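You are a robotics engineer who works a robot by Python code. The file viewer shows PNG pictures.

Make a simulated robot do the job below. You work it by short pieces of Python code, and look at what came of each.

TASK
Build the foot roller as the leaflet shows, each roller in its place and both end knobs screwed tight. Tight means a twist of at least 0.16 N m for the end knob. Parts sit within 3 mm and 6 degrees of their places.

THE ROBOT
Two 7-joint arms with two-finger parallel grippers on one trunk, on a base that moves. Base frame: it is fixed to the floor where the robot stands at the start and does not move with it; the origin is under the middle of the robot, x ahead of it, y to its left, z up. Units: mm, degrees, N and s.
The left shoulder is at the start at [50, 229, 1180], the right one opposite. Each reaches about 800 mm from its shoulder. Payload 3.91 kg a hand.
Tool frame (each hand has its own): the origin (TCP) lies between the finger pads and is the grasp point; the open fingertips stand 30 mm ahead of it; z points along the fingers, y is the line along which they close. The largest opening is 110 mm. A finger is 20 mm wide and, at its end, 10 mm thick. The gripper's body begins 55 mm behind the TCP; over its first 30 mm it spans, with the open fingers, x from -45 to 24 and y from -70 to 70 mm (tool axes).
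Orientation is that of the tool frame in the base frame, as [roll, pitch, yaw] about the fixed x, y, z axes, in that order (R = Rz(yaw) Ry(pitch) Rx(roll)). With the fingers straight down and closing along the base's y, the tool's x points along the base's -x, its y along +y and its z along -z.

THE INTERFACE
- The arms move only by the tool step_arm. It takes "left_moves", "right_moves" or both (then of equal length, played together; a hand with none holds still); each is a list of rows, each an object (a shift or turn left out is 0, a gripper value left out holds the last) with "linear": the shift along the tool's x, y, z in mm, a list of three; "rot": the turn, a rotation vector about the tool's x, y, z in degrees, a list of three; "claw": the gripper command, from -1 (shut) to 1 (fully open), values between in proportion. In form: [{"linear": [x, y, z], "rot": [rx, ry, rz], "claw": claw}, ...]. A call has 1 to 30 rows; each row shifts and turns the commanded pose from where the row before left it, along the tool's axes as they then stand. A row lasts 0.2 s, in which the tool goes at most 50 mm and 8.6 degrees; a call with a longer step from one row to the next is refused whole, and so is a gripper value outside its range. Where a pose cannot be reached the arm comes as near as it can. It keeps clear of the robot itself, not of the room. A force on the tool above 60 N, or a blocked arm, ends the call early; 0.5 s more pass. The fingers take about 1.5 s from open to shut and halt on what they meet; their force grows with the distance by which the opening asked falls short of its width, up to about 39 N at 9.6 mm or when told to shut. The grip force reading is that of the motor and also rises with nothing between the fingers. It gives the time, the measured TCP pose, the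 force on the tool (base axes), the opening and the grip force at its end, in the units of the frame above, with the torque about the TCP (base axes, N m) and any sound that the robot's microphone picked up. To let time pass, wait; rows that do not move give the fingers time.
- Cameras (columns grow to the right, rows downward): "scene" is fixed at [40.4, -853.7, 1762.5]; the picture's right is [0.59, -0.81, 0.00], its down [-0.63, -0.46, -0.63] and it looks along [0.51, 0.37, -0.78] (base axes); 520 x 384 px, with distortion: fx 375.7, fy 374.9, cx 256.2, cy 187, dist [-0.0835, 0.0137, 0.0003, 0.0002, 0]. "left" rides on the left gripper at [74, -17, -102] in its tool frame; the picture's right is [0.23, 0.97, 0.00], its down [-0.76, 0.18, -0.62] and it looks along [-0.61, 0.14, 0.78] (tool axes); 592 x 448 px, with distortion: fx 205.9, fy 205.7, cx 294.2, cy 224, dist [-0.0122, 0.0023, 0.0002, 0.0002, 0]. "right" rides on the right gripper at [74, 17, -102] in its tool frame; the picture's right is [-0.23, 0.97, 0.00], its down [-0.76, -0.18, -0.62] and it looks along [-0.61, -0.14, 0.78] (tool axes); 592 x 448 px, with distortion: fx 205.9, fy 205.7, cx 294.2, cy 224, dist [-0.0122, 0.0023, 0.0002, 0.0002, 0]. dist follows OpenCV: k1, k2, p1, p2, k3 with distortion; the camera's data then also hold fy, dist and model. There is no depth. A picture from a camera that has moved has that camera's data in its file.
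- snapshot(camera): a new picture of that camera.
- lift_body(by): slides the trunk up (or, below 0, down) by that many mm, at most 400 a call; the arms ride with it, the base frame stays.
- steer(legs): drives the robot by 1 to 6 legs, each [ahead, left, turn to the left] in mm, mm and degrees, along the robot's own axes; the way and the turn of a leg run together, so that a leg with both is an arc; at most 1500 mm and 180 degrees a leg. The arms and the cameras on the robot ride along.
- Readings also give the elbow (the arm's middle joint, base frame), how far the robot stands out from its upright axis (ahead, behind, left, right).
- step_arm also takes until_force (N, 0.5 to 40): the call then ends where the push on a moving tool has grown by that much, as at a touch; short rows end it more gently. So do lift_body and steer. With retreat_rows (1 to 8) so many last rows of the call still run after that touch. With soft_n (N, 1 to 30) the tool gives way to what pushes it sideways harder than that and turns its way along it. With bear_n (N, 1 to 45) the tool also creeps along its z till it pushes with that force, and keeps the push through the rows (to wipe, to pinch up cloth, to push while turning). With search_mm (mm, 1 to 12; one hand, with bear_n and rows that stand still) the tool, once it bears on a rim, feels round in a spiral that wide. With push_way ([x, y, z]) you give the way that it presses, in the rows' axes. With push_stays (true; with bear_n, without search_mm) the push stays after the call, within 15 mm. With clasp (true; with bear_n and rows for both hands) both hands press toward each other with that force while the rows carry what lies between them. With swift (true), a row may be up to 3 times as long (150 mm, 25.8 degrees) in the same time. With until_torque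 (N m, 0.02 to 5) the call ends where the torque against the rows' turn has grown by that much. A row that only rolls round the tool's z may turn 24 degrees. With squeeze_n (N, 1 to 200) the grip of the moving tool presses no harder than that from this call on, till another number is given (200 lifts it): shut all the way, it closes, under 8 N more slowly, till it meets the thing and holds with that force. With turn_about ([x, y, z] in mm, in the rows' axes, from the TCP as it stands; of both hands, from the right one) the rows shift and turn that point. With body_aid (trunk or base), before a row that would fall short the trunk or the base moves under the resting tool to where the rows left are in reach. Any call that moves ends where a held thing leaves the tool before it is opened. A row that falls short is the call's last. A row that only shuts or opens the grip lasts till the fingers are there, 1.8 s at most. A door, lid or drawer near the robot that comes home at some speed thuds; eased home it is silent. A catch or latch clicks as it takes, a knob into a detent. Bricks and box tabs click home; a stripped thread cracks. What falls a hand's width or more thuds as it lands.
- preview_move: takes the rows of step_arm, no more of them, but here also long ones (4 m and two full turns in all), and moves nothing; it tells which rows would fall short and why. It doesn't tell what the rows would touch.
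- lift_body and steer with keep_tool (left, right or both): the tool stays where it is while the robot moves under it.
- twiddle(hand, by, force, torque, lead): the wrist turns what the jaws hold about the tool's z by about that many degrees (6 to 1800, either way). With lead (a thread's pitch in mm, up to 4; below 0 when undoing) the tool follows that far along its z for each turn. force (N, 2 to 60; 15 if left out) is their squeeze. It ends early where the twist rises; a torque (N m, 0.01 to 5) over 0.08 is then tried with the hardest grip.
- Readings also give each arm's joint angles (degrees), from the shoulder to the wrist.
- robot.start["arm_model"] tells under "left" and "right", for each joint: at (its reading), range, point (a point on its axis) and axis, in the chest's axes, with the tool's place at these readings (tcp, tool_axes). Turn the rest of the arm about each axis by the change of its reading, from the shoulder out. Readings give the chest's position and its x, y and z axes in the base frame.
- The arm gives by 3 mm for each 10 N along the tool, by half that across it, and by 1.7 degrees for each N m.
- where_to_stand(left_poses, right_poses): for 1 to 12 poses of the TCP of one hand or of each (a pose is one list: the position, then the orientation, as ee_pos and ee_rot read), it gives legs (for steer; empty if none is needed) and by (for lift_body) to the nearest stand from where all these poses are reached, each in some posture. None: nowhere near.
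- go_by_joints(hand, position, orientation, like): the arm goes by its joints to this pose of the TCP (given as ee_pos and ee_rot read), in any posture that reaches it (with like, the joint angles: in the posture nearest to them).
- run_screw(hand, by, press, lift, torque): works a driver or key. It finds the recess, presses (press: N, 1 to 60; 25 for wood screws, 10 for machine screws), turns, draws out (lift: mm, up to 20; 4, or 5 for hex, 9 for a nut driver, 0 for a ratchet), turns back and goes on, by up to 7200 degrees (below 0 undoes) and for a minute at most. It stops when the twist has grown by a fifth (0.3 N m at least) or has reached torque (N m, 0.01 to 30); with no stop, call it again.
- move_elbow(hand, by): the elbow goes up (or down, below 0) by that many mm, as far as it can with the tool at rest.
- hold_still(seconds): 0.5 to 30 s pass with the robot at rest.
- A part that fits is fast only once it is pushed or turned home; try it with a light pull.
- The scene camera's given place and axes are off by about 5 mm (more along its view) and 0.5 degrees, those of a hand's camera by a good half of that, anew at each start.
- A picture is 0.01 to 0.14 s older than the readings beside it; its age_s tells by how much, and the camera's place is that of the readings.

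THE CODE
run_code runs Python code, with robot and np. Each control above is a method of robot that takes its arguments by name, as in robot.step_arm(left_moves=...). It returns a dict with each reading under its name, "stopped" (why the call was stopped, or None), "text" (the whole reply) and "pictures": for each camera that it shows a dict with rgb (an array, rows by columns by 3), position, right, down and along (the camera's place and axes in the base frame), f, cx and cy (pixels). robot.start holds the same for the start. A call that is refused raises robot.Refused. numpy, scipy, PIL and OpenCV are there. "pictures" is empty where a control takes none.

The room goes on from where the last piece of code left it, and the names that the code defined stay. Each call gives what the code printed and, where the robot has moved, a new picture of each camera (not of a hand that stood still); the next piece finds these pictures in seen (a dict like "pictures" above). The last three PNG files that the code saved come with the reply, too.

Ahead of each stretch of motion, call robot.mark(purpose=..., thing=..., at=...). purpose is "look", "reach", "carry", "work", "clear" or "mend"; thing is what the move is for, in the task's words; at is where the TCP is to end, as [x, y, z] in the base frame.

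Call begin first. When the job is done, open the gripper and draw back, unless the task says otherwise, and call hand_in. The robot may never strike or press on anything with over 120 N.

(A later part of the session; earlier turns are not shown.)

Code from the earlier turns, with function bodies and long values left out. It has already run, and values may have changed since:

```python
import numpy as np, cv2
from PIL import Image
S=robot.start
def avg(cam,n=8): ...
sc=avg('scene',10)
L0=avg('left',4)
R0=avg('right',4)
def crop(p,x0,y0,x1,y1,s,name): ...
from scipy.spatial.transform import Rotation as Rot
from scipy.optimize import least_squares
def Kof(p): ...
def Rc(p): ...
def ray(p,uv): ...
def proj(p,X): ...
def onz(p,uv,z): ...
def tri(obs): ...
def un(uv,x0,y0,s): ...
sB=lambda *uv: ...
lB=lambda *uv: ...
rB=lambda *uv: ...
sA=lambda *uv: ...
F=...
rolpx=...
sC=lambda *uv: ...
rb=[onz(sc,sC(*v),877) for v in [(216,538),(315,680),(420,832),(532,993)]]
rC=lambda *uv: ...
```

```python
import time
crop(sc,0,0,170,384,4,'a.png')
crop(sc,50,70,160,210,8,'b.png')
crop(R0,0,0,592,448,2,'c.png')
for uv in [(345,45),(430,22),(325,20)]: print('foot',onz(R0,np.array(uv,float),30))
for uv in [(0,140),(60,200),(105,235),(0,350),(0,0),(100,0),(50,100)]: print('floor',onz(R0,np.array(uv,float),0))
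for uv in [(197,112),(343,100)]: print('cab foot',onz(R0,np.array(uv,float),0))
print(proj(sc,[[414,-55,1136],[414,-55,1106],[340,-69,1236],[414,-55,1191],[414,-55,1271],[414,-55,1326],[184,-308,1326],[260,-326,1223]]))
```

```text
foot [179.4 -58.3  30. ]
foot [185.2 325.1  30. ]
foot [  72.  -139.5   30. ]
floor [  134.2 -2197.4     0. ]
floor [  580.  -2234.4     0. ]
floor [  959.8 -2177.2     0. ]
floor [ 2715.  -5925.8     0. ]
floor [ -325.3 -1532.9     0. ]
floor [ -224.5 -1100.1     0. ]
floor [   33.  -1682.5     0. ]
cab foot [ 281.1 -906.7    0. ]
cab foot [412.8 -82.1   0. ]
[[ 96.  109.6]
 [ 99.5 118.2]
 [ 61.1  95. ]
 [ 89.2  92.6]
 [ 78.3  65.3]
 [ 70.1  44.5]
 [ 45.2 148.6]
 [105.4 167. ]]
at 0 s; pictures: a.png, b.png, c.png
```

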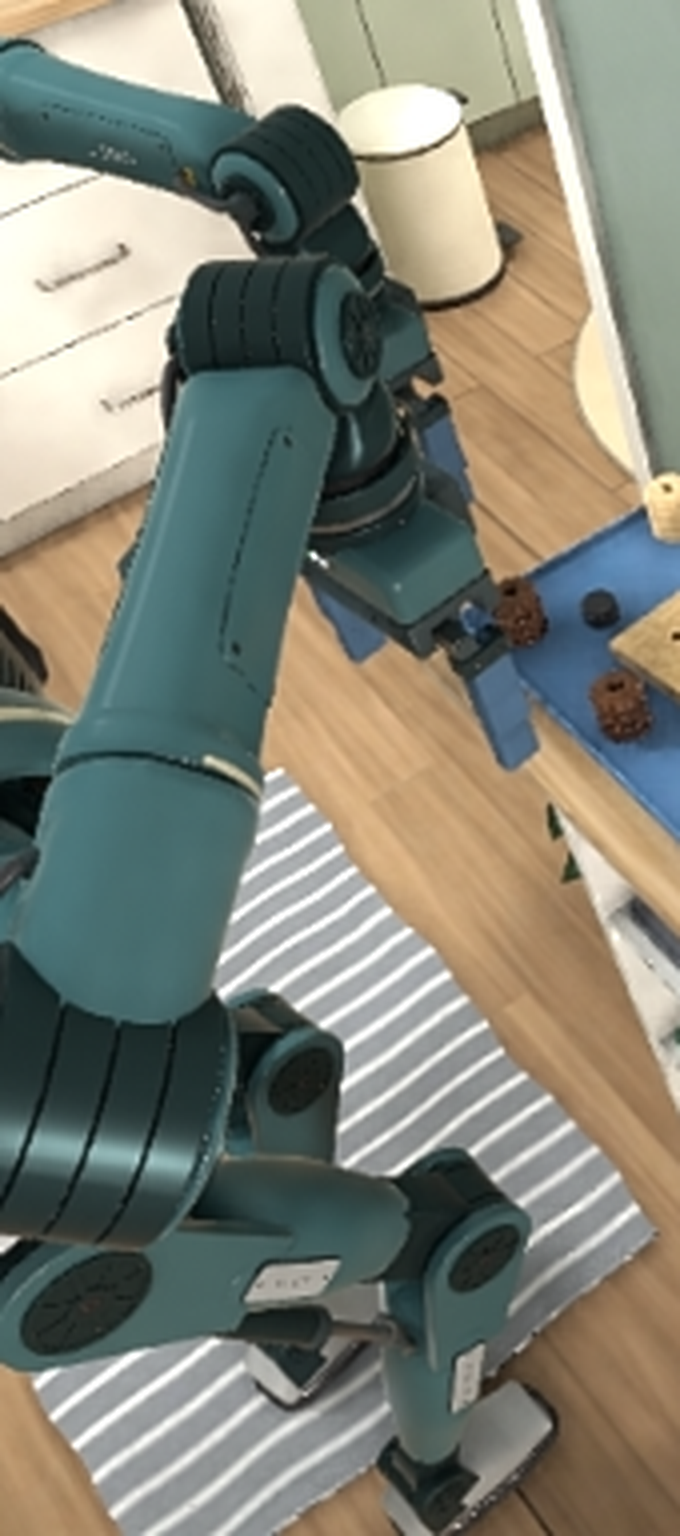

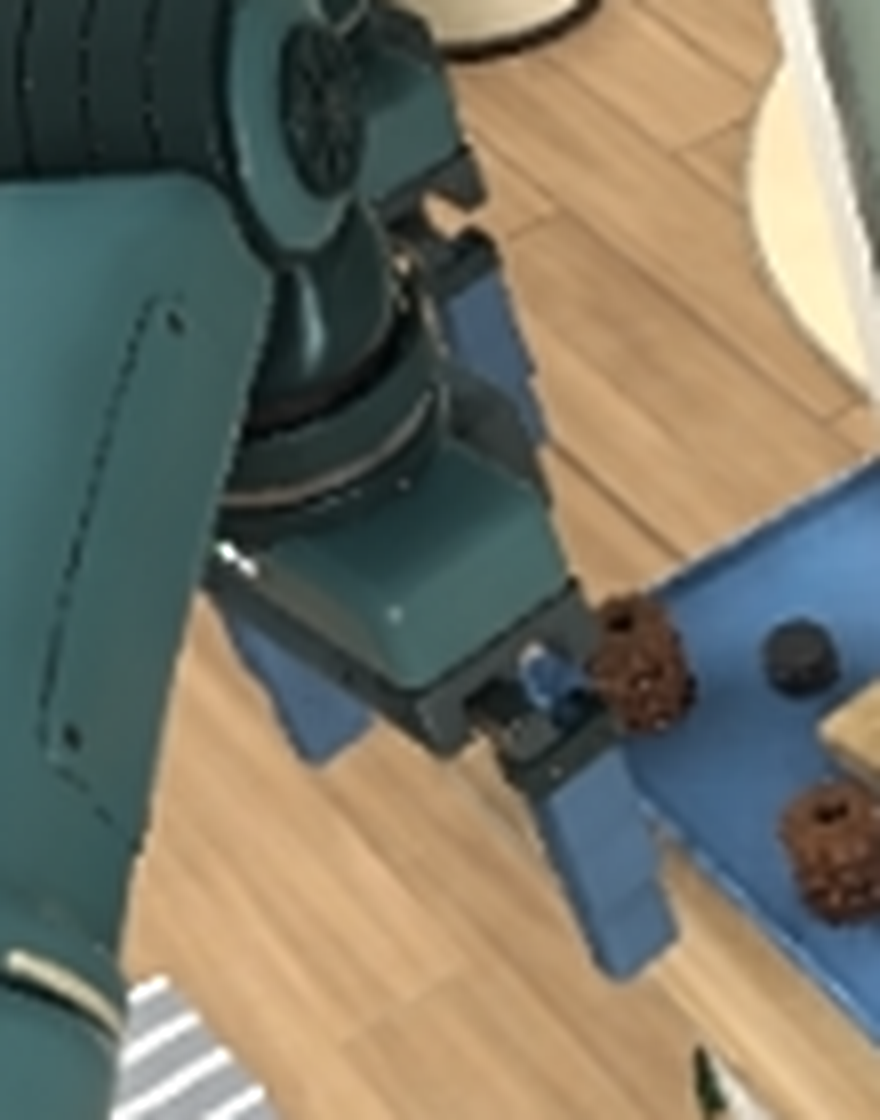

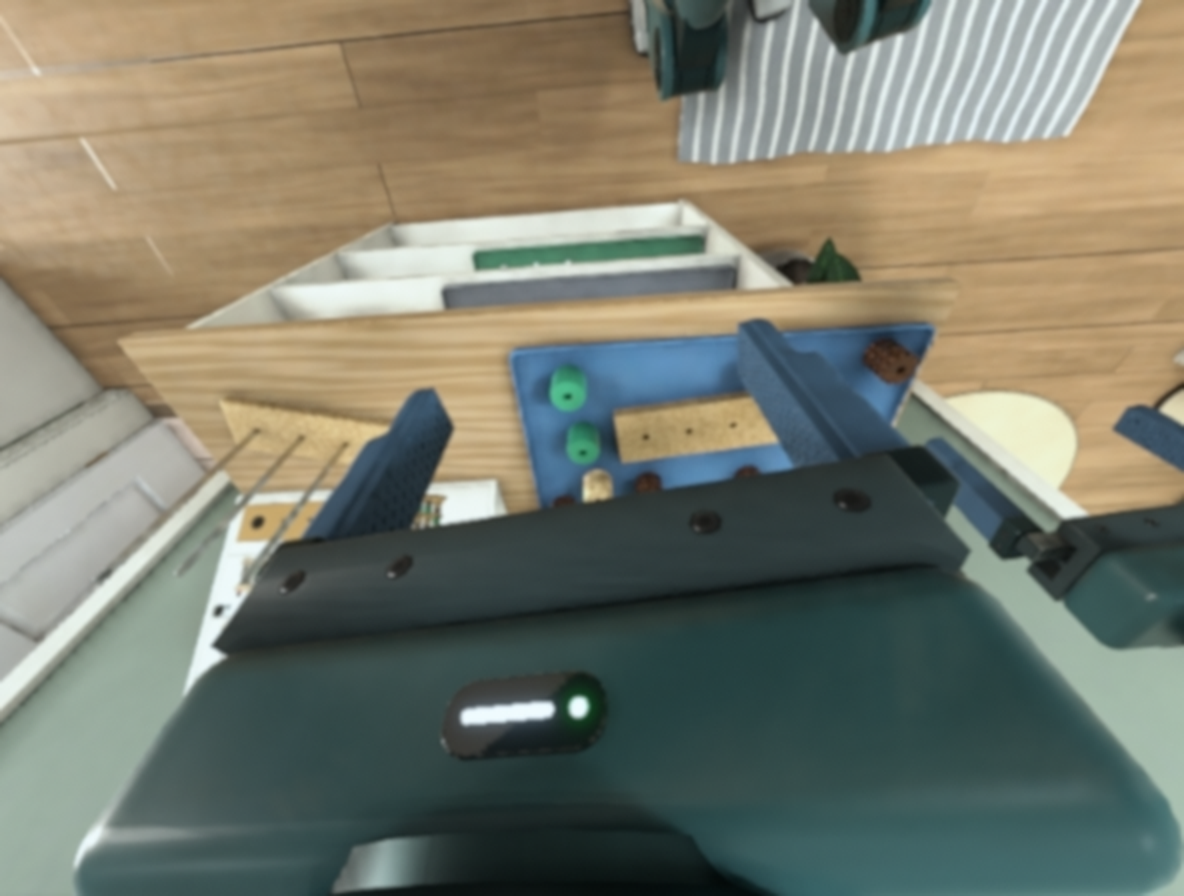

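```python
print('toe',onz(sc,np.array([138,355.]),30),onz(sc,np.array([129,346.]),30))
print('knee',tri([(sc,np.array([121,308.])),(R0,np.array([346,30.]))]), tri([(sc,np.array([73,265.])),(R0,np.array([436,5.]))]))
AM=S['arm_model']
def fk(hand,q,full=False):
    m=AM[hand]; R=np.eye(3); t=np.zeros(3); pts=[];axs=[]
    for i in range(7):
        a=np.array(m['axis'][i]);a/=np.linalg.norm(a);p=np.array(m['point'][i])
        pts.append(R@p+t);axs.append(R@a)
        Ri=Rot.from_rotvec(a*np.radians(q[i]-m['at'][i])).as_matrix()
        t=t+R@(p-Ri@p);R=R@Ri
    P=R@np.array(m['tcp'])+t; T=R@np.array(m['tool_axes']).T
    return (P,T,np.array(pts),np.array(axs)) if full else (P,T)
def Rz(a): return Rot.from_euler('z',a,degrees=True).as_matrix()
def ik(hand,P,T,q0,iters=60):
    rg=np.array(AM[hand]['range']); q=np.array(q0,float); mid=rg.mean(1); half=(rg[:,1]-rg[:,0])/2
    for it in range(iters):
        p,t,pts,axs=fk(hand,q,True)
        e=np.r_[(P-p)/300,Rot.from_matrix(T@t.T).as_rotvec()]
        J=np.vstack([np.cross(axs,p-pts).T/300,axs.T])
        Jp=J.T@np.linalg.inv(J@J.T+1e-3*np.eye(6))
        g=-((q-mid)/half)**5*0.15
        dq=Jp@e+((np.eye(7)-np.linalg.pinv(J)@J)@g if it<iters-8 else 0)
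        dq*=min(1,0.35/max(1e-9,np.abs(dq).max()))
        q=np.clip(q+np.degrees(dq),rg[:,0]+1,rg[:,1]-1)
    p,t,pts,axs=fk(hand,q,True)
    return q,np.linalg.norm(P-p),np.degrees(Rot.from_matrix(T@t.T).magnitude()),pts
def ori(yaw,th,up=True):
    # fingers point along heading yaw, th degrees from straight down; up: camera above / ahead
    c,s=np.cos(np.radians(th)),np.sin(np.radians(th))
    z=np.array([s,0,-c]); x=np.array([c,0,s])*(1 if up else -1)
    return Rz(yaw)@np.stack([x,np.cross(z,x),z],1)
def tochest(stand,P,T):
    x,y,h,z=stand; R=Rz(h); return R.T@(np.array(P)-[x,y,z]),R.T@T
rng=np.random.default_rng(0)
for hand,stand in [('left',(-8,-553,-30,1120)),('right',(25,-182,20,1120))]:
  for up in (True,False):
    for nm,P,yaw in [('R0',(470,-660,1150),-24.6),('R3',(395,-818,900),-24.6),('n4',(790,-100,905),23),('b5',(480,-15,905),45),('g1',(425,-386,905),0)]:
        Pc,Tc=tochest(stand,P,ori(yaw,50,up)); q0=[40,30,0,80,0,0,0]
        best=[]
        for k in range(6):
            rg=np.array(AM[hand]['range']); q0=np.r_[40,30,0,80,rng.uniform(-150,150),rng.uniform(-80,80),rng.uniform(-150,150)]
            q,e,a,pts=ik(hand,Pc,Tc,q0)
            if e<2 and a<1 and not any(np.abs(q-b).max()<25 for b in best): best.append(q); print(hand,up,nm,q.round(0),pts[3].round(0))
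        if not best: print(hand,up,nm,'none')
```

```text
toe [  89.8 -167.3   30. ] [  92.3 -105.8   30. ]
knee (array([ 151.6, -124.2,  384.8]), [array([-2.5,  1.1]), array([-0.9,  3.9])]) (array([153.2, 133.1, 440.9]), [array([-1.2,  0.3]), array([-1.1,  2. ])])
left True R0 [119.  43. -89. 123.  69. -91. -96.] [262. 425. 116.]
left True R0 [ 122.   43.  -93.  123. -110.   89.   85.] [255. 425. 127.]
left True R3 [  43.    3.  -63.  104.   -7. -103. -114.] [ 270.  225. -220.]
left True R3 [  96.    4. -113.  104. -138.   85.  117.] [360. 233.  22.]
left True R3 [ 18. -18. -40. 104. 144.  90.  34.] [ 153.  120. -272.]
left True n4 [ 80.  26.  98.  54. -51. -41. 133.] [315. 385. -48.]
left True n4 [ -58.  115.    4.   54.   86.  -16. -116.] [173. 509.  53.]
left True n4 [  48.   78.  -53.   54.   53.  -40. -135.] [119. 528. -46.]
left True n4 [ 76.  26.  92.  54. 134.  44. -43.] [311. 383. -67.]
left True n4 [  42.   77.  -44.   54. -129.   41.   44.] [118. 527. -54.]
left True b5 [ -43.   32.   68.  116.   23.  -73. -138.] [-118.  408. -190.]
left True b5 [ 76.  20. 104. 116. -27. -68. 107.] [324. 354. -76.]
left True b5 [ -41.   31.   68.  116. -158.   74.   40.] [-112.  405. -198.]
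left True g1 none
left False R0 [119.  43. -89. 123.  69. -91.  84.] [262. 425. 116.]
left False R3 [  99.    2. -117.  104. -136.   83.  -60.] [358. 224.  40.]
left False R3 [  54.    7.  -74.  104.    5. -103.   78.] [ 305.  247. -176.]
left False R3 [ 28.  -8. -49. 104. -24. -98.  48.] [ 207.  173. -262.]
left False n4 [-61. 127. -18.  54. 138.  -4.  36.] [218. 480.  72.]
left False n4 [ 26.  61.   4.  54.  30. -52.  25.] [ 135.  500. -125.]
left False n4 [-58. 114.   5.  54.  85. -16.  64.] [171. 510.  52.]
left False b5 [ -50.   34.   68.  116. -155.   71. -132.] [-133.  417. -166.]
left False b5 [-24.  25.  71. 116.  16. -80.  25.] [ -56.  380. -250.]
left False b5 [ 15.  16.  82. 116.  -3. -84. -14.] [ 129.  335. -281.]
left False g1 none
right True R0 [ -40.   64.   94.  123.   60. -105. -149.] [ -27. -516.  -90.]
right True R0 [ -38.   64.   93.  123. -121.  106.   31.] [ -22. -516.  -93.]
right True R0 [105.   6.  65. 123. -66. -96.  98.] [ 344. -277.   90.]
right True R3 [ 113.   49.  105.  104.  131.   78. -125.] [ 228. -474.   70.]
right True R3 [ -34.   26.   84.  104. -125.   69.  -14.] [-100. -381. -226.]
right True R3 [  8.  26.  97. 104.  28. -96. 137.] [  84. -381. -269.]
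right True n4 [ 60. -22.  39.  54. 153.  53. -23.] [ 311. -127. -134.]
right True n4 [  77.   23.  -82.   55.   47.  -43. -136.] [ 336. -331.  -63.]
right True n4 [  85.   23. -101.   54. -124.   37.   51.] [ 342. -330.  -28.]
right True n4 [ 60. -22.  39.  55. -27. -53. 157.] [ 311. -126. -133.]
right True b5 [  66.   28.  -83.  116. -155.   71.   66.] [ 310. -357. -112.]
right True b5 [  61.   27.  -77.  116.   23.  -73. -119.] [ 301. -353. -135.]
right True b5 [ 10. -22. -20. 116. -10. -83. 168.] [ 120. -107. -277.]
right True g1 none
right False R0 [124.  -1.  76. 123. 104.  77.  91.] [ 305. -242.  177.]
right False R0 [ -34.   64.   90.  123.   58. -107.   30.] [ -16. -516.  -98.]
right False R3 [-24.  25.  87. 104.  50. -77. -20.] [ -62. -377. -249.]
right False R3 [ -10.   25.   91.  104. -139.   86.  151.] [   1. -376. -269.]
right False R3 [124.  50. 103. 104. 127.  72.  50.] [ 205. -480.   98.]
right False n4 [ 54.   3. -14.  55.   7. -58.   8.] [ 313. -240. -164.]
right False n4 [ 60.  14. -41.  55.  24. -54.  24.] [ 322. -293. -137.]
right False n4 [  86.   22. -103.   55. -123.   36. -128.] [ 343. -329.  -24.]
right False b5 [ 28.   8. -41. 116.   7. -84.  24.] [ 207. -258. -266.]
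right False g1 none
at 0 s; pictures: none, as the robot has not moved
```

```python
np.set_printoptions(precision=2,suppress=True,linewidth=160)
P,T,pts,axs=fk('left',np.zeros(7),True); print(P);print(T);print(pts);print(axs)
np.set_printoptions(precision=1,suppress=True,linewidth=160)
crop(L0,15,45,125,165,9,'a.png')
```

```text
[  50.01  229.12 -799.93]
[[-1.  0. -0.]
 [ 0.  1.  0.]
 [ 0.  0. -1.]]
[[  50.    164.6     0.  ]
 [  50.    229.      0.  ]
 [  49.99  229.05  -92.99]
 [  70.09  229.13 -310.  ]
 [  50.07  229.1  -406.  ]
 [  50.1   229.06 -609.93]
 [  50.01  229.09 -664.93]]
[[ 0. -1.  0.]
 [ 1.  0.  0.]
 [-0. -0.  1.]
 [ 0. -1. -0.]
 [-0. -0.  1.]
 [-0. -1. -0.]
 [ 0. -0.  1.]]
at 0 s; pictures: a.png
```

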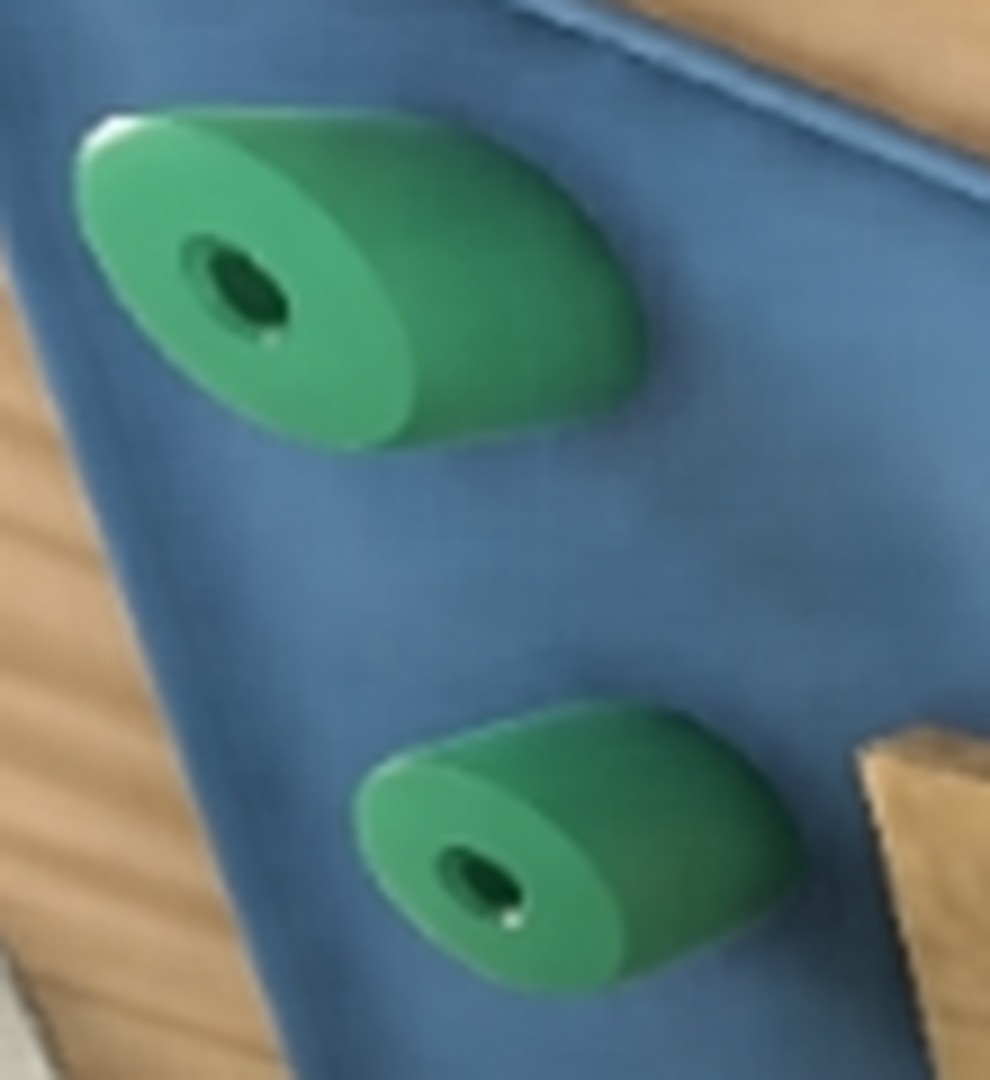

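```python
RG=np.array(AM['left']['range'])
def Ry(a): return Rot.from_euler('y',a,degrees=True).as_matrix()
SH=np.array([50,229.,0]); U0=np.array([20,0,-310.]); F0=np.array([-20,0,-300.]); T0=np.diag([-1,1,-1.])
_q4=np.linspace(8,150,300); _d=np.array([np.linalg.norm(U0+Ry(-a)@F0) for a in _q4])
PS=np.radians(np.arange(-180,180,5.))
def aik(P,T,sign=1):
    W=P-190*T[:,2]-SH; d=np.linalg.norm(W)
    if d>_d[0] or d<_d[-1]: return None
    q4=np.interp(-d,-_d,_q4); R4=Ry(-q4); w0=U0+R4@F0; w0/=np.linalg.norm(w0); w=W/d
    e0=U0-(U0@w0)*w0; e0/=np.linalg.norm(e0); B0=np.stack([w0,e0,np.cross(w0,e0)],1)
    a=np.array([0,0,-1.]); a-=(a@w)*w; a/=np.linalg.norm(a); b=np.cross(w,a)
    e=np.cos(PS)[:,None]*a+np.sin(PS)[:,None]*b
    B=np.stack([np.tile(w,(len(PS),1)),e,np.cross(w,e)],2); Rs=B@B0.T
    E=Rot.from_matrix(Rs).as_euler('YXZ',degrees=True); out=[]
    Rw=np.transpose(Rs@R4,(0,2,1))@(T@T0)
    Z=Rot.from_matrix(Rw).as_euler('ZYZ',degrees=True)
    if sign>0: Z=np.stack([Z[:,0]+180,-Z[:,1],Z[:,2]+180],1)
    for alt in (0,1):
        EE=E if alt==0 else np.stack([E[:,0]+180,180-E[:,1],E[:,2]+180],1)
        q=np.stack([-EE[:,0],EE[:,1],EE[:,2],np.full(len(PS),q4),Z[:,0],-Z[:,1],Z[:,2]],1)
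        q=(q+180)%360-180; out.append(q)
    q=np.vstack(out); el=np.vstack([Rs@U0+SH]*2)
    m=np.minimum(q-RG[:,0],RG[:,1]-q).min(1)
    return q,el,m
def best(stand,P,T,sign=1):
    r=aik(*tochest(stand,P,T),sign)
    if r is None: return -99,None,None
    q,el,m=r; m=np.where((el[:,2]+stand[3]>1000)&(el[:,1]>200),m,-50); i=m.argmax(); return m[i],q[i],el[i]
ROL={'g1':(431,-387),'g2':(518,-390),'g3':(698,-394),'g4':(769,-438),'n1':(611,-389),'n2':(771,-365),'n3':(782,-186),'n4':(800,-101),'n5':(720,-28),'n6':(651,-22),'b1':(650,-452),'b2':(631,-315),'b3':(652,-168),'b4':(462,-155),'b5':(484,-9),'b6':(826,-250)}
RODS=np.array([(477,-664),(452.7,-716.7),(428.3,-769.3),(404,-822)])
def tcp_of(G,T,d=15): return np.array(G,float)-d*T[:,2]
def evalstand(stand,verbose=False):
    res={}
    T=ori(-24.7,50)
    for i in (0,3):
        for z in (915,1160): res[f'R{i}_{z}']=best(stand,tcp_of([*RODS[i],z],T),T)+(-25,)
    for k,v in ROL.items():
        if not verbose and k not in('g1','b4','b5','n4','b6','g4','n5','g2'): continue
        c=[best(stand,tcp_of([*v,897],ori(y,50)),ori(y,50))+(y,) for y in range(-70,41,10)]
        res[k]=max(c,key=lambda t:t[0]-abs(t[3]+25)*0.02)
    if verbose:
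        for k,v in res.items(): print(k,round(v[0]),v[1],v[2],v[3])
    return min(v[0] for v in res.values()),min(res,key=lambda k:res[k][0])
out=[]
for h in (-20,-35,-50):
  for y in (-380,-450,-520):
    for dist in (330,380):
      for z in (1130,1180,1260):
        x=390+(y+127)*0.136-dist/0.991
        out.append((evalstand((x,y,h,z)),round(x),y,h,z,dist))
out.sort(key=lambda t:-t[0][0])
for o in out[:14]: print(o)
evalstand(out[0][1:5],True)
```

```text
((np.float64(14.705065128680644), 'g1'), -47, -520, -35, 1130, 380)
((np.float64(13.230905599918742), 'R0_915'), -28, -380, -50, 1260, 380)
((np.float64(13.171163859805745), 'g1'), -37, -450, -35, 1180, 380)
((np.float64(11.381975116479907), 'R0_915'), -47, -520, -35, 1180, 380)
((np.float64(10.926931657652574), 'g1'), 4, -520, -35, 1180, 330)
((np.float64(10.1205394909), 'g1'), 23, -380, -50, 1260, 330)
((np.float64(10.113891648219408), 'g1'), -37, -450, -50, 1180, 380)
((np.float64(8.597266615187891), 'R0_915'), -47, -520, -50, 1130, 380)
((np.float64(8.401655584886385), 'g1'), -37, -450, -35, 1130, 380)
((np.float64(7.550130742202214), 'R0_915'), 13, -450, -50, 1260, 330)
((np.float64(6.423708232715853), 'R0_915'), -37, -450, -50, 1260, 380)
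((np.float64(6.010393862574119), 'g1'), 4, -520, -35, 1130, 330)
((np.float64(5.403371492047199), 'g1'), 23, -380, -50, 1180, 330)
((np.float64(5.139730802358599), 'g1'), -37, -450, -50, 1130, 380)
R0_915 18 [ 106.8   38.7 -126.6  122.9 -146.    72.6  113.2] [294.5 410.5  61.5] -25
R0_1160 28 [ 127.9   44.  -101.9  116.5 -108.8   83.8   82.4] [239.2 430.3 142.1] -25
R3_915 30 [ 100.5    7.5 -116.7   99.1 -133.5   78.8  115.2] [356.1 251.9  47.8] -25
R3_1160 33 [ 130.2   10.2 -107.1   93.2 -101.3   79.8   92.9] [289.5 265.3 194.5] -25
g1 15 [ 117.3  130.9 -125.2  129.3  -80.7   49.8  -42.9] [-114.   474.1  -97.7] -70
g2 32 [  93.6  108.  -112.   112.3  -56.9   34.5  -55.9] [-27.5 529.6 -12.4] -70
g3 69 [ 28.6  76.2 -32.   72.8 -63.6  46.  -51.8] [105.3 527.5 -65.9] -60
g4 64 [ 43.4  62.1 -35.8  65.9 -99.8  42.8 -16.8] [ 168.7  497.4 -101.8] -40
n1 54 [ 69.8  92.9 -89.4  90.  -39.5  38.4 -69.2] [ 53.9 539.6  -1.2] -70
n2 67 [ 44.4  73.1 -47.8  69.2 -96.3  33.9  -5.4] [132.6 521.3 -65.1] -30
n3 57 [  12.7   73.1   -5.3   59.  -104.4   38.3   -4.9] [ 89.7 525.  -85.4] -10
n4 45 [  62.9   78.   -76.6   47.2 -117.8   33.4   43.5] [126.3 528.2 -33.8] 20
n5 52 [ -13.9   64.5   42.8   55.2 -110.9   48.   -19.6] [  35.1  514.6 -121.2] 0
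n6 43 [ 38.6 104.4 -89.4  57.3  16.2  36.6 -91.3] [ 14.2 534.2  45.2] -20
b1 62 [ 18.8  70.1 -16.4  82.5 -74.1  52.7 -48.5] [103.9 518.5 -99. ] -70
b2 53 [ 52.3  94.3 -75.3  77.1 -26.8  48.6 -84.3] [ 49.8 539.6   6.6] -70
b3 50 [ 48.6  94.5 -80.1  52.3 -11.8  62.  -96.7] [ 48.7 539.6   5.7] -60
b4 27 [  14.1  120.4  -89.4   88.7   29.8   64.2 -142. ] [ 16.2 506.5 135.4] -70
b5 37 [  17.9  110.  -109.    60.3   46.9   77.6 -134.3] [ 16.7 526.8  81.9] -50
b6 51 [  74.1   71.6  -88.4   52.9 -110.6   29.7   32.1] [162.8 516.7 -31.5] 0
at 0 s; pictures: none, as the robot has not moved
```

```python
out=[]
for h in (-30,-38,-45):
  for y in (-400,-440,-480):
    for dist in (360,390,420):
      for z in (1180,1220,1260):
        x=390+(y+127)*0.136-dist/0.991
        m=evalstand((x,y,h,z)); out.append(((round(m[0]),m[1]),round(x),y,h,z,dist))
out.sort(key=lambda t:-t[0][0])
for o in out[:20]: print(o)
evalstand(out[0][1:5],True)
```

```text
((18, 'R0_915'), -76, -440, -38, 1180, 420)
((16, 'R3_915'), -52, -480, -30, 1180, 390)
((16, 'R0_915'), -71, -400, -45, 1220, 420)
((15, 'R0_915'), -52, -480, -38, 1180, 390)
((15, 'R0_915'), -82, -480, -38, 1180, 420)
((15, 'R0_915'), -76, -440, -45, 1180, 420)
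((14, 'R0_915'), -46, -440, -38, 1220, 390)
((14, 'R0_915'), -76, -440, -38, 1220, 420)
((14, 'g1'), -41, -400, -45, 1220, 390)
((14, 'g1'), -71, -400, -45, 1180, 420)
((13, 'g1'), -46, -440, -38, 1180, 390)
((12, 'R0_915'), -41, -400, -45, 1260, 390)
((12, 'R0_915'), -71, -400, -45, 1260, 420)
((12, 'g1'), -16, -440, -45, 1220, 360)
((12, 'R0_915'), -46, -440, -45, 1220, 390)
((12, 'R0_915'), -52, -480, -45, 1180, 390)
((12, 'R0_915'), -82, -480, -45, 1180, 420)
((11, 'R3_915'), -16, -440, -38, 1220, 360)
((11, 'R3_915'), -46, -440, -38, 1260, 390)
((11, 'g1'), -21, -480, -38, 1180, 360)
R0_915 18 [ 100.4   27.3 -128.8  104.1 -145.4   65.9  116.5] [330.3 357.3  38.7] -25
R0_1160 38 [ 121.8   35.1 -108.6  105.7 -115.4   77.4   87. ] [278.3 391.6 133.9] -25
R3_915 24 [  89.3    0.7 -114.9   74.6 -137.3   71.8  106.7] [360.1 214.7 -12.4] -25
R3_1160 28 [ 109.3    4.8  -95.7   76.3 -120.2   85.9   85.5] [343.8 235.2 100.8] -25
g1 19 [ -37.7   45.3   30.7  125.3 -102.4   52.7  -32.1] [ -65.2  456.6 -177.3] -70
g2 37 [-21.2  54.3  20.9 107.4 -94.7  53.1 -37.7] [   4.   485.  -169.9] -70
g3 70 [ 27.8  64.4 -28.4  72.5 -91.6  38.  -27. ] [ 132.   504.4 -118. ] -50
g4 55 [  68.1   57.4  -83.3   57.5 -108.1   24.8   18.3] [221.4 479.4 -66.3] -30
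n1 60 [  3.8  59.8   1.9  84.  -85.3  54.9 -48.9] [  80.2  497.4 -153.5] -70
n2 57 [  47.4   61.7  -50.1   58.5 -105.4   31.1   -1.4] [176.6 494.8 -99.1] -30
n3 53 [  30.6   71.1  -34.8   54.8 -108.6   28.7    8.7] [120.7 518.6 -87.4] -10
n4 40 [  40.9   68.9  -43.6   41.5 -122.7   30.7   29.3] [142.4 513.3 -84.5] 10
n5 55 [ 39.1  92.1 -77.2  59.5 -62.    9.   -5.4] [ 58.4 539.5  -3.3] 0
n6 50 [-16.2  54.9  54.8  55.6 -95.9  64.5 -58.5] [  15.1  491.9 -161.8] -30
b1 71 [ 37.8  64.9 -42.8  72.8 -72.1  42.9 -49.7] [ 149.7  503.9 -104.7] -70
b2 68 [  2.7  79.1 -17.1  73.9 -47.3  45.5 -72.4] [ 72.2 532.3 -63.4] -70
b3 52 [ 41.4  94.6 -79.7  67.2  -3.7  36.6 -93.6] [ 49.2 539.6   6.3] -50
b4 32 [  32.1  114.8  -94.5   94.9   20.6   47.1 -135.2] [-10.7 518.8  93.8] -70
b5 36 [  34.7  107.7 -111.2   64.9   32.    68.4 -135.1] [  0.5 530.   58.7] -60
b6 39 [  61.4   59.6  -70.    40.7 -122.3   30.1   35. ] [205.3 486.8 -77. ] 0
at 0 s; pictures: none, as the robot has not moved
```

```python
robot.mark(purpose='reach',thing='rollers on the tray (stand between tray and rods)',at=[222,-743,1136])
r=robot.steer(legs=[[80,-452,-38]])
print(r['text'])
```

```text
time: 4.5
left_ee_pos: [217.6, -749.6, 1136.5]
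left_ee_rot: [180.0, 0.0, 141.5]
left_ft_force: [0.0, 0.4, 0.3]
left_ft_torque: [0.03, 0.0, 0.0]
left_width: 110.2
left_grip_force: 0.0
left_joint angles: [120.7, 4.0, -100.9, 83.1, -58.6, 86.2, -104.9]
left_elbow: [320.0, -467.4, 1336.0]
right_ee_pos: [-69.7, -866.1, 1223.5]
right_ee_rot: [179.9, 0.0, 141.6]
right_ft_force: [0.1, -0.1, 1.0]
right_ft_torque: [0.0, 0.0, 0.02]
right_width: 110.2
right_grip_force: 0.0
right_joint angles: [16.6, 119.5, 19.6, 122.6, -44.9, 102.0, -141.6]
right_elbow: [-362.1, -852.1, 1336.6]
trunk travel left (down, up): [-400.0, 103.0]
robot x, y, heading: [-68.1, -452.3, -38.3]
stands out: [458.0, 295.0, 295.0, 571.0]
chest position: [-70.9, -450.0, 1179.9]
chest axes: [[0.7836, -0.6213, -0.0001], [0.6213, 0.7836, 0.0006], [-0.0003, -0.0005, 1.0]]
at 4 s; pictures: scene, right, left
```

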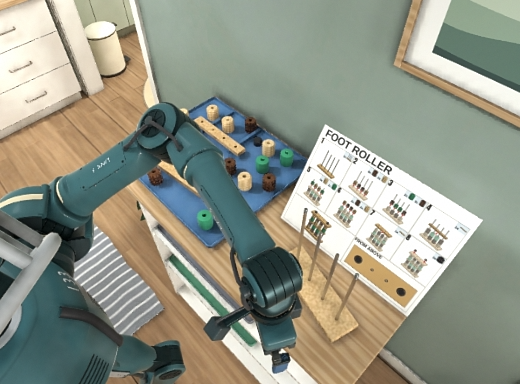

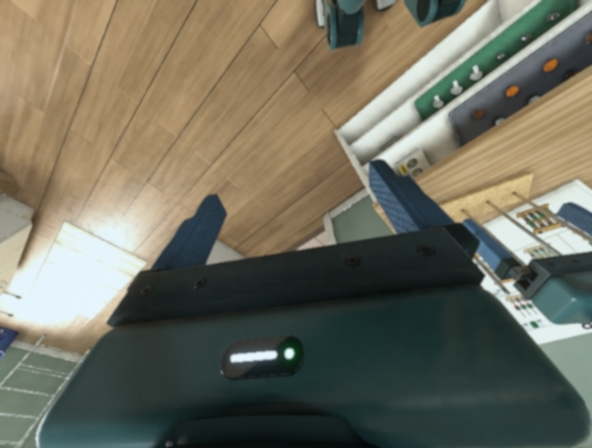

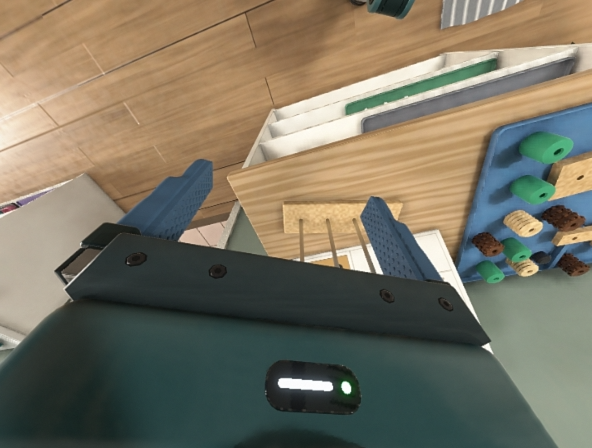

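```python
sc1=avg('scene',6); L1=avg('left',6); r1=r
def pose(r,h='left'): return np.array(r[h+'_ee_pos'],float),Rot.from_euler('xyz',r[h+'_ee_rot'],degrees=True).as_matrix()
def cropm(p,x0,y0,x1,y1,s,name,marks=(),grid=0):
    im=np.array(Image.fromarray(p['rgb'][y0:y1,x0:x1]).resize(((x1-x0)*s,(y1-y0)*s),Image.LANCZOS))
    for uv in marks:
        u,v=(uv[0]-x0+.5)*s-.5,(uv[1]-y0+.5)*s-.5
        if np.isfinite(u) and abs(u)<1e4 and abs(v)<1e4: cv2.drawMarker(im,(int(round(u)),int(round(v))),(255,0,0),cv2.MARKER_CROSS,9,1)
    if name: Image.fromarray(im).save(name)
    return im
P,T=pose(r)
tp=[[74,-17,-102],[0,0,0],[0,55,30],[0,-55,30],[-45,-70,-55],[24,-70,-55],[-45,-70,-85],[24,-70,-85],[0,0,-135],[0,0,-190]]
cropm(sc1,190,240,320,384,8,'a.png',[proj(sc1,P+T@np.array(t)) for t in tp])
cropm(L1,260,170,460,290,6,'b.png',[proj(L1,[*v,877]) for v in RODS])
cropm(L1,450,110,592,300,6,'c.png',[proj(L1,[*v,909]) for v in ROL.values()])
```

```text
at 4 s; pictures: a.png, b.png, c.png
```

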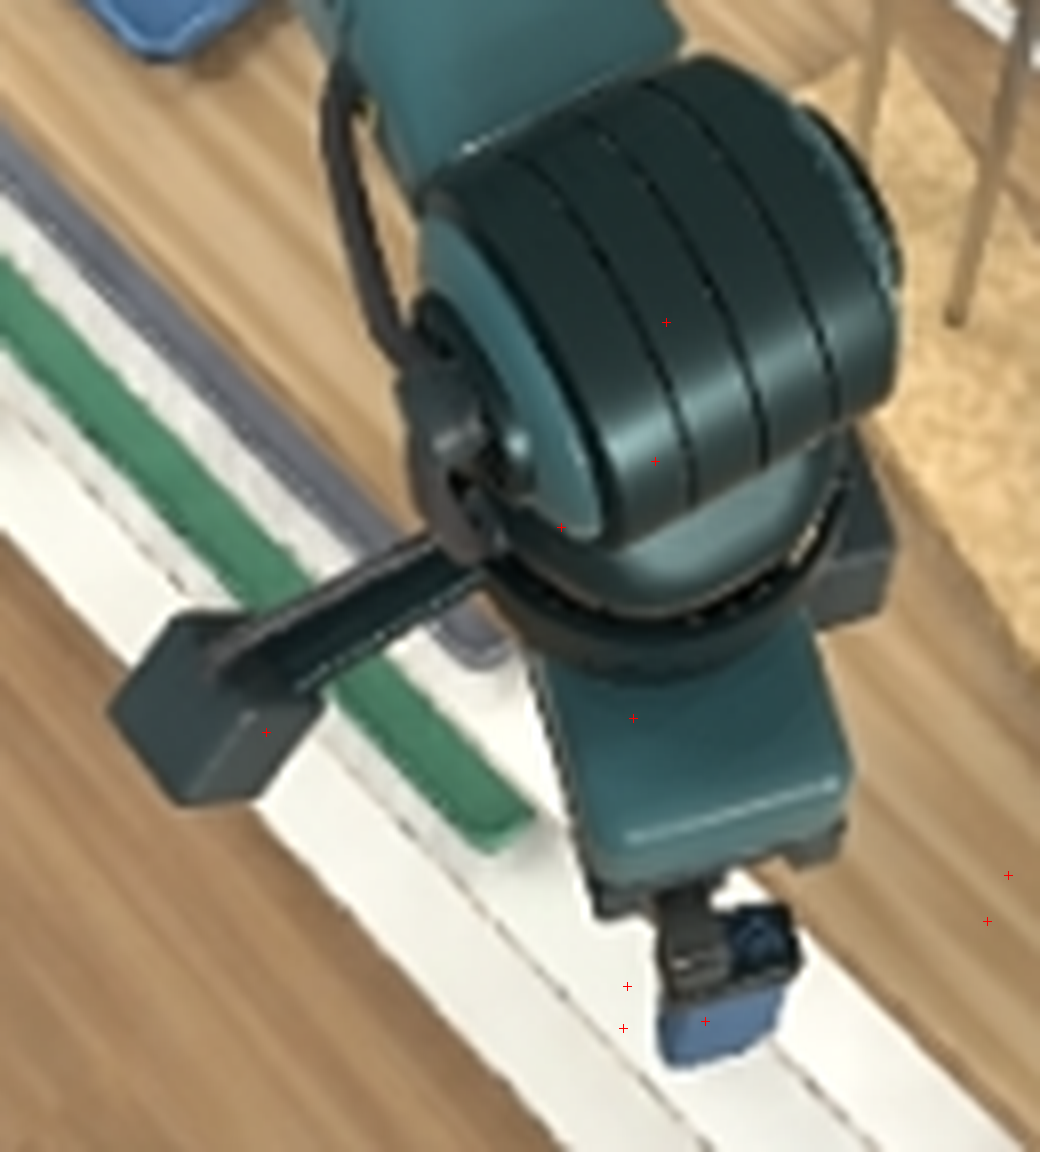

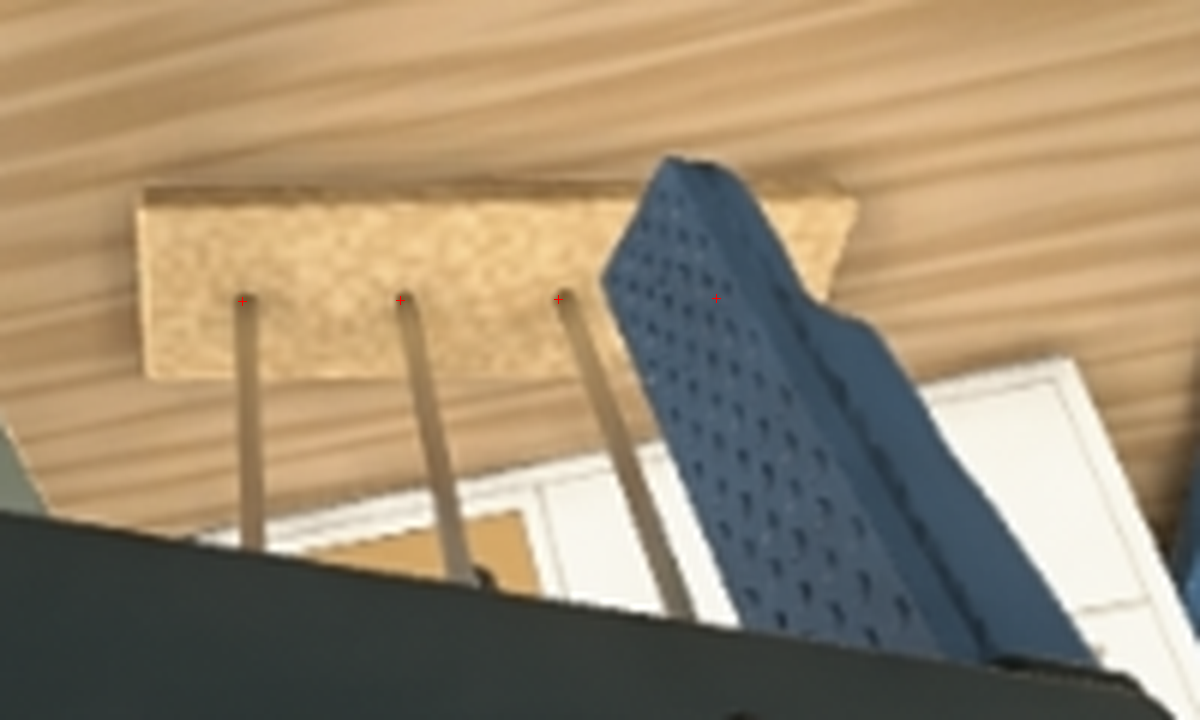

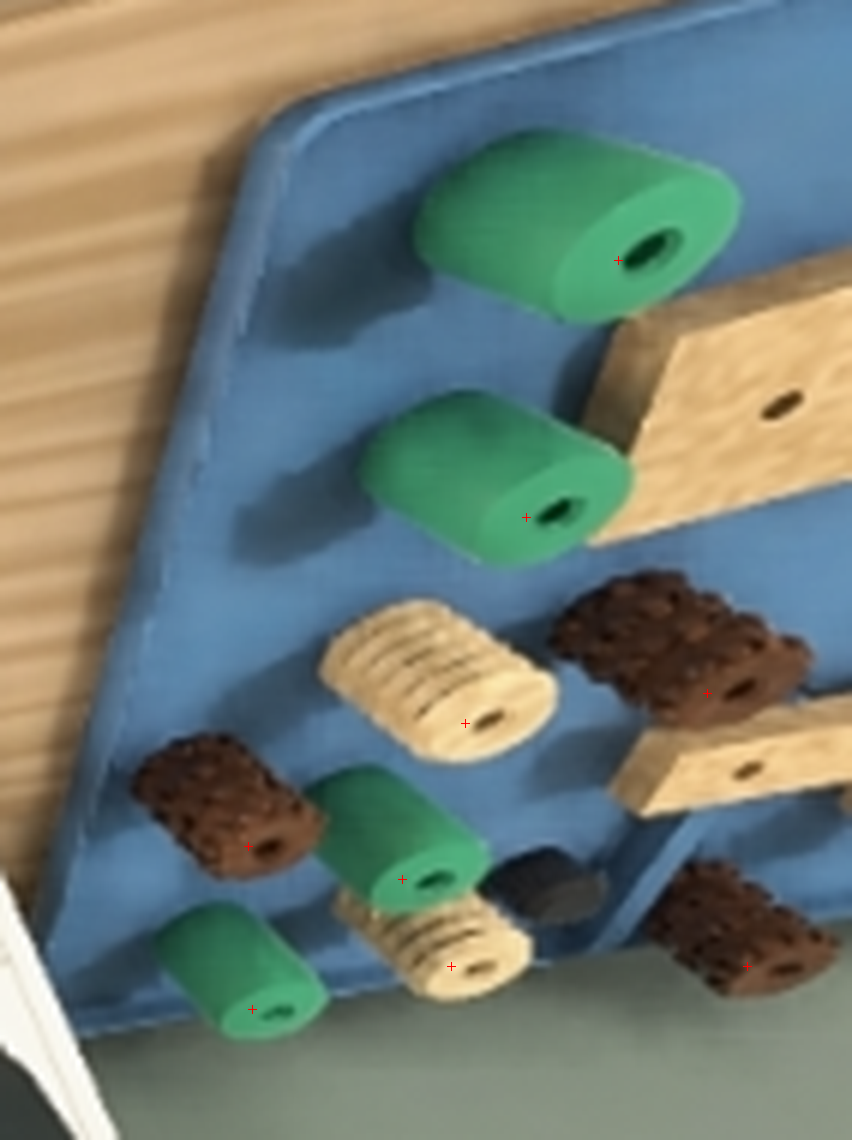

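```python
for p,c in((sc,'s'),(sc1,'s'),(L0,'l'),(L1,'l'),(R0,'r')): p['cam']=c
OBS={}
def add(name,p,uv,w=1.): OBS.setdefault(name,[]).append((p,np.array(uv,float),w))
for k,v in rolpx.items(): add(k,sc,sB(*v))
for k,v in {'g1':(167,308),'g2':(274,572),'n1':(362,770),'b1':(250,818),'b4':(889,561),'b5':(1239,690),'b3':(859,923),'n6':(1134,966),'p0':(558,630),'p1':(696,665),'p3':(954,730)}.items(): add(k,L0,lB(*v))
for k,v in {'g1':(701,235),'g2':(724,319),'b5':(1201,195),'p0':(818,296),'p1':(884,287),'p2':(949,278),'rb3':(235,287),'rb2':(302,297),'rb1':(369,308)}.items(): add(k,R0,rB(*v),.6)
for k,v in {'p0':(587,602),'p1':(506,548),'p2':(429,495),'p3':(357,443),'m0':(753,371)}.items(): add(k,sc,sB(*v))
for k,v in {'rb0':(216,536),'rb1':(315,678),'rb2':(420,830),'rb3':(532,991),'bc0':(57,503),'bc2':(708,1037),'bc3':(497,1172)}.items(): add(k,sc,sC(*v))
for k,v in {'g1':(652,248),'g2':(560,510),'n1':(487,718),'b2':(740,686),'b1':(268,847),'g3':(436,880),'n2':(478,967),'g4':(278,1012),'b6':(787,969),'p0':(782,405),'m0':(748,769)}.items(): add(k,L1,un(v,450,110,6))
for k,v in {'rb3':(245,301),'rb2':(406,299),'rb1':(567,297),'bc3':(138,208),'bc2':(146,378),'bc0':(858,203)}.items(): add(k,L1,un(v,260,170,6))
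CAL={'s':np.zeros(6),'l':np.zeros(6),'r':np.zeros(6)}
def fix(p,cal=None):
    c=(cal or CAL)[p['cam']]; R=Rc(p); q=dict(p)
    q['position']=np.array(p['position'],float)+R.T@c[:3]
    R2=(R.T@Rot.from_rotvec(np.radians(c[3:])).as_matrix()).T
    q['right'],q['down'],q['along']=R2; return q
PT={}
def ba(show=True):
    names=list(OBS); X0=[]
    for k in names:
        if k in PT: X0.append(PT[k])
        elif len(OBS[k])>1: X0.append(tri([(fix(p),uv) for p,uv,w in OBS[k]])[0])
        else: X0.append(onz(fix(OBS[k][0][0]),OBS[k][0][1],909 if k in ROL else 877))
    views={}
    for i,k in enumerate(names):
        for p,uv,w in OBS[k]: views.setdefault(id(p),[p,[],[],[]]); v=views[id(p)]; v[1].append(i);v[2].append(uv);v[3].append(w)
    def res(x,rep=False):
        cal={'s':x[0:6],'l':x[6:12],'r':x[12:18]}; X=x[20:].reshape(-1,3); o=[]
        for p,ii,uv,w in views.values():
            e=(np.atleast_2d(proj(fix(p,cal),X[ii]))-np.array(uv))
            if rep: print(p['cam'],' '.join(f"{names[i]}({a:.1f},{b:.1f})" for i,(a,b) in zip(ii,e)))
            o.append((e*np.array(w)[:,None]/0.35).ravel())
        o+=[x[0:3]/[4,4,7],x[3:6]/.4,x[6:9]/2.5,x[9:12]/.25,x[12:15]/2.5,x[15:18]/.25]
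        o.append([(X[i,2]-x[18])/.3 for i,k in enumerate(names) if k in ROL])
        o.append([(X[i,2]-x[19])/.3 for i,k in enumerate(names) if k[:2] in('rb','bc')])
        return np.concatenate(o)
    x=np.r_[CAL['s'],CAL['l'],CAL['r'],909,877,np.ravel(X0)]
    s=least_squares(res,x,loss='soft_l1',f_scale=2); x=s.x
    CAL.update({'s':x[0:6],'l':x[6:12],'r':x[12:18]})
    for i,k in enumerate(names): PT[k]=x[20+3*i:23+3*i]
    if show:
        res(x,True); sd=np.sqrt(np.diag(np.linalg.pinv(s.jac.T@s.jac)))
        with np.printoptions(precision=2): print(CAL,x[18:20],'sd',sd[6:12],sd[18:20])
        print({k:tuple(np.round(v,1).tolist()) for k,v in PT.items()})
ba()
```

```text
s g1(-0.0,-0.1) g2(0.1,-0.1) g3(-0.3,-0.4) g4(0.0,-0.1) n1(0.1,0.6) n2(0.1,0.1) n3(-0.0,-0.0) n4(-0.0,-0.0) n5(-0.0,-0.0) n6(-0.0,-0.1) b1(0.3,0.2) b2(-0.1,0.3) b3(0.0,-0.0) b4(0.0,-0.0) b5(-0.0,0.1) b6(-0.1,-0.2) p0(-0.1,0.1) p1(0.0,-0.1) p3(-0.0,0.0) p2(0.0,-0.0) rb3(0.1,0.0) rb2(0.0,-0.0) rb1(-0.0,-0.1) m0(0.0,0.0) rb0(0.0,0.0) bc0(-0.1,-0.1) bc2(0.1,0.2) bc3(-0.2,-0.1)
l g1(-0.0,-0.1) g2(0.2,-0.2) n1(-0.2,0.3) n6(-0.0,-0.0) b1(0.1,-0.0) b3(0.0,-0.0) b4(0.0,-0.0) b5(-0.0,0.1) p0(-0.1,0.1) p1(0.0,-0.1) p3(-0.0,0.0)
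r g1(0.2,0.2) g2(0.1,0.1) b5(0.1,-0.0) p0(0.1,0.0) p1(-0.2,0.0) p2(-0.0,-0.1) rb3(-0.2,0.1) rb2(0.1,0.0) rb1(0.0,-0.3)
l g1(-0.0,0.0) g2(-0.1,-0.0) g3(-0.3,-0.1) g4(-0.0,-0.1) n1(0.4,0.1) n2(0.1,0.0) b1(0.1,-0.1) b2(0.1,0.2) b6(-0.1,-0.1) p0(-0.0,-0.1) rb3(0.1,-0.1) rb2(-0.0,-0.1) rb1(-0.1,0.0) m0(0.0,-0.0) bc0(-0.1,0.0) bc2(0.2,0.0) bc3(-0.2,0.1)
{'s': array([-0.33,  1.65, -2.59, -0.17, -0.14, -0.14]), 'l': array([ 0.16, -0.39,  0.74,  0.12, -0.46, -0.01]), 'r': array([ 1.5 ,  0.67, -0.7 , -0.03,  0.07,  0.06])} [911.25 875.61] sd [1.7  1.9  1.97 0.13 0.09 0.08] [2.03 2.49]
{'g1': (426.3, -388.4, 911.2), 'g2': (512.5, -391.1, 911.4), 'g3': (691.8, -393.8, 911.3), 'g4': (761.9, -438.5, 911.3), 'n1': (603.6, -392.0, 911.1), 'n2': (763.2, -366.9, 911.2), 'n3': (773.4, -188.7, 911.2), 'n4': (790.6, -104.4, 911.2), 'n5': (711.6, -32.6, 911.2), 'n6': (642.3, -26.3, 911.2), 'b1': (643.6, -454.0, 911.3), 'b2': (623.0, -318.1, 911.2), 'b3': (644.8, -170.7, 911.3), 'b4': (456.1, -157.2, 911.3), 'b5': (477.1, -13.4, 911.3), 'b6': (818.5, -251.4, 911.3), 'p0': (529.1, -308.0, 881.7), 'p1': (532.3, -250.1, 881.7), 'p3': (539.4, -134.4, 881.3), 'p2': (534.8, -192.8, 882.3), 'rb3': (402.3, -823.6, 875.6), 'rb2': (426.4, -770.2, 875.6), 'rb1': (450.9, -716.9, 875.6), 'm0': (699.6, -280.8, 893.5), 'rb0': (474.7, -664.2, 875.6), 'bc0': (453.8, -614.9, 875.6), 'bc2': (420.3, -873.5, 875.6), 'bc3': (349.4, -841.2, 875.6)}
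at 4 s; pictures: none, as the robot has not moved
```

```python
def circ(c,r,n=48):
    a=np.linspace(0,2*np.pi,n); return np.array(c,float)+r*np.stack([np.cos(a),np.sin(a),0*a],1)
def overlay(p,box,s,name,curves=(),marks=()):
    x0,y0,x1,y1=[int(b) for b in box]; x0=max(x0,0);y0=max(y0,0);x1=min(x1,p['rgb'].shape[1]);y1=min(y1,p['rgb'].shape[0]); q=fix(p)
    im=cropm(p,x0,y0,x1,y1,s,None,[proj(q,m) for m in marks])
    for j,c in enumerate(curves):
        for uv in np.atleast_2d(proj(q,c)):
            u,v=(uv[0]-x0+.5)*s-.5,(uv[1]-y0+.5)*s-.5
            if abs(u)<1e4 and abs(v)<1e4: cv2.circle(im,(int(round(u)),int(round(v))),1,[(255,0,0),(255,255,0),(255,0,255),(0,255,255)][j%4],-1)
    if name: Image.fromarray(im).save(name)
    return im
def rolcurves(c): return [circ(c,19),circ(c-[0,0,24],21),circ(c-[0,0,48],19),circ(c,4.5,20)]
overlay(L0,(15,45,125,215),7,'a.png',sum([rolcurves(PT[k]) for k in('g1','g2','n1')],[]))
overlay(L1,(490,120,592,245),9,'b.png',sum([rolcurves(PT[k]) for k in('g1','g2','n1','b2')],[]))
# finger in the tool frame
P,T=pose(r1)
def line(a,b,n=12): return np.linspace(np.array(a,float),np.array(b,float),n)
fc=[line([10,55,30],[10,55,-40],15),line([10,65,30],[10,65,-40],15),line([10,70,30],[10,70,-40],15),line([-10,55,30],[-10,55,-40],15)]
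fc+=[c*[1,-1,1] for c in fc]
overlay(L1,(50,140,470,300),3,'c.png',[P+c@T.T for c in fc])
```

```text
at 4 s; pictures: a.png, b.png, c.png
```

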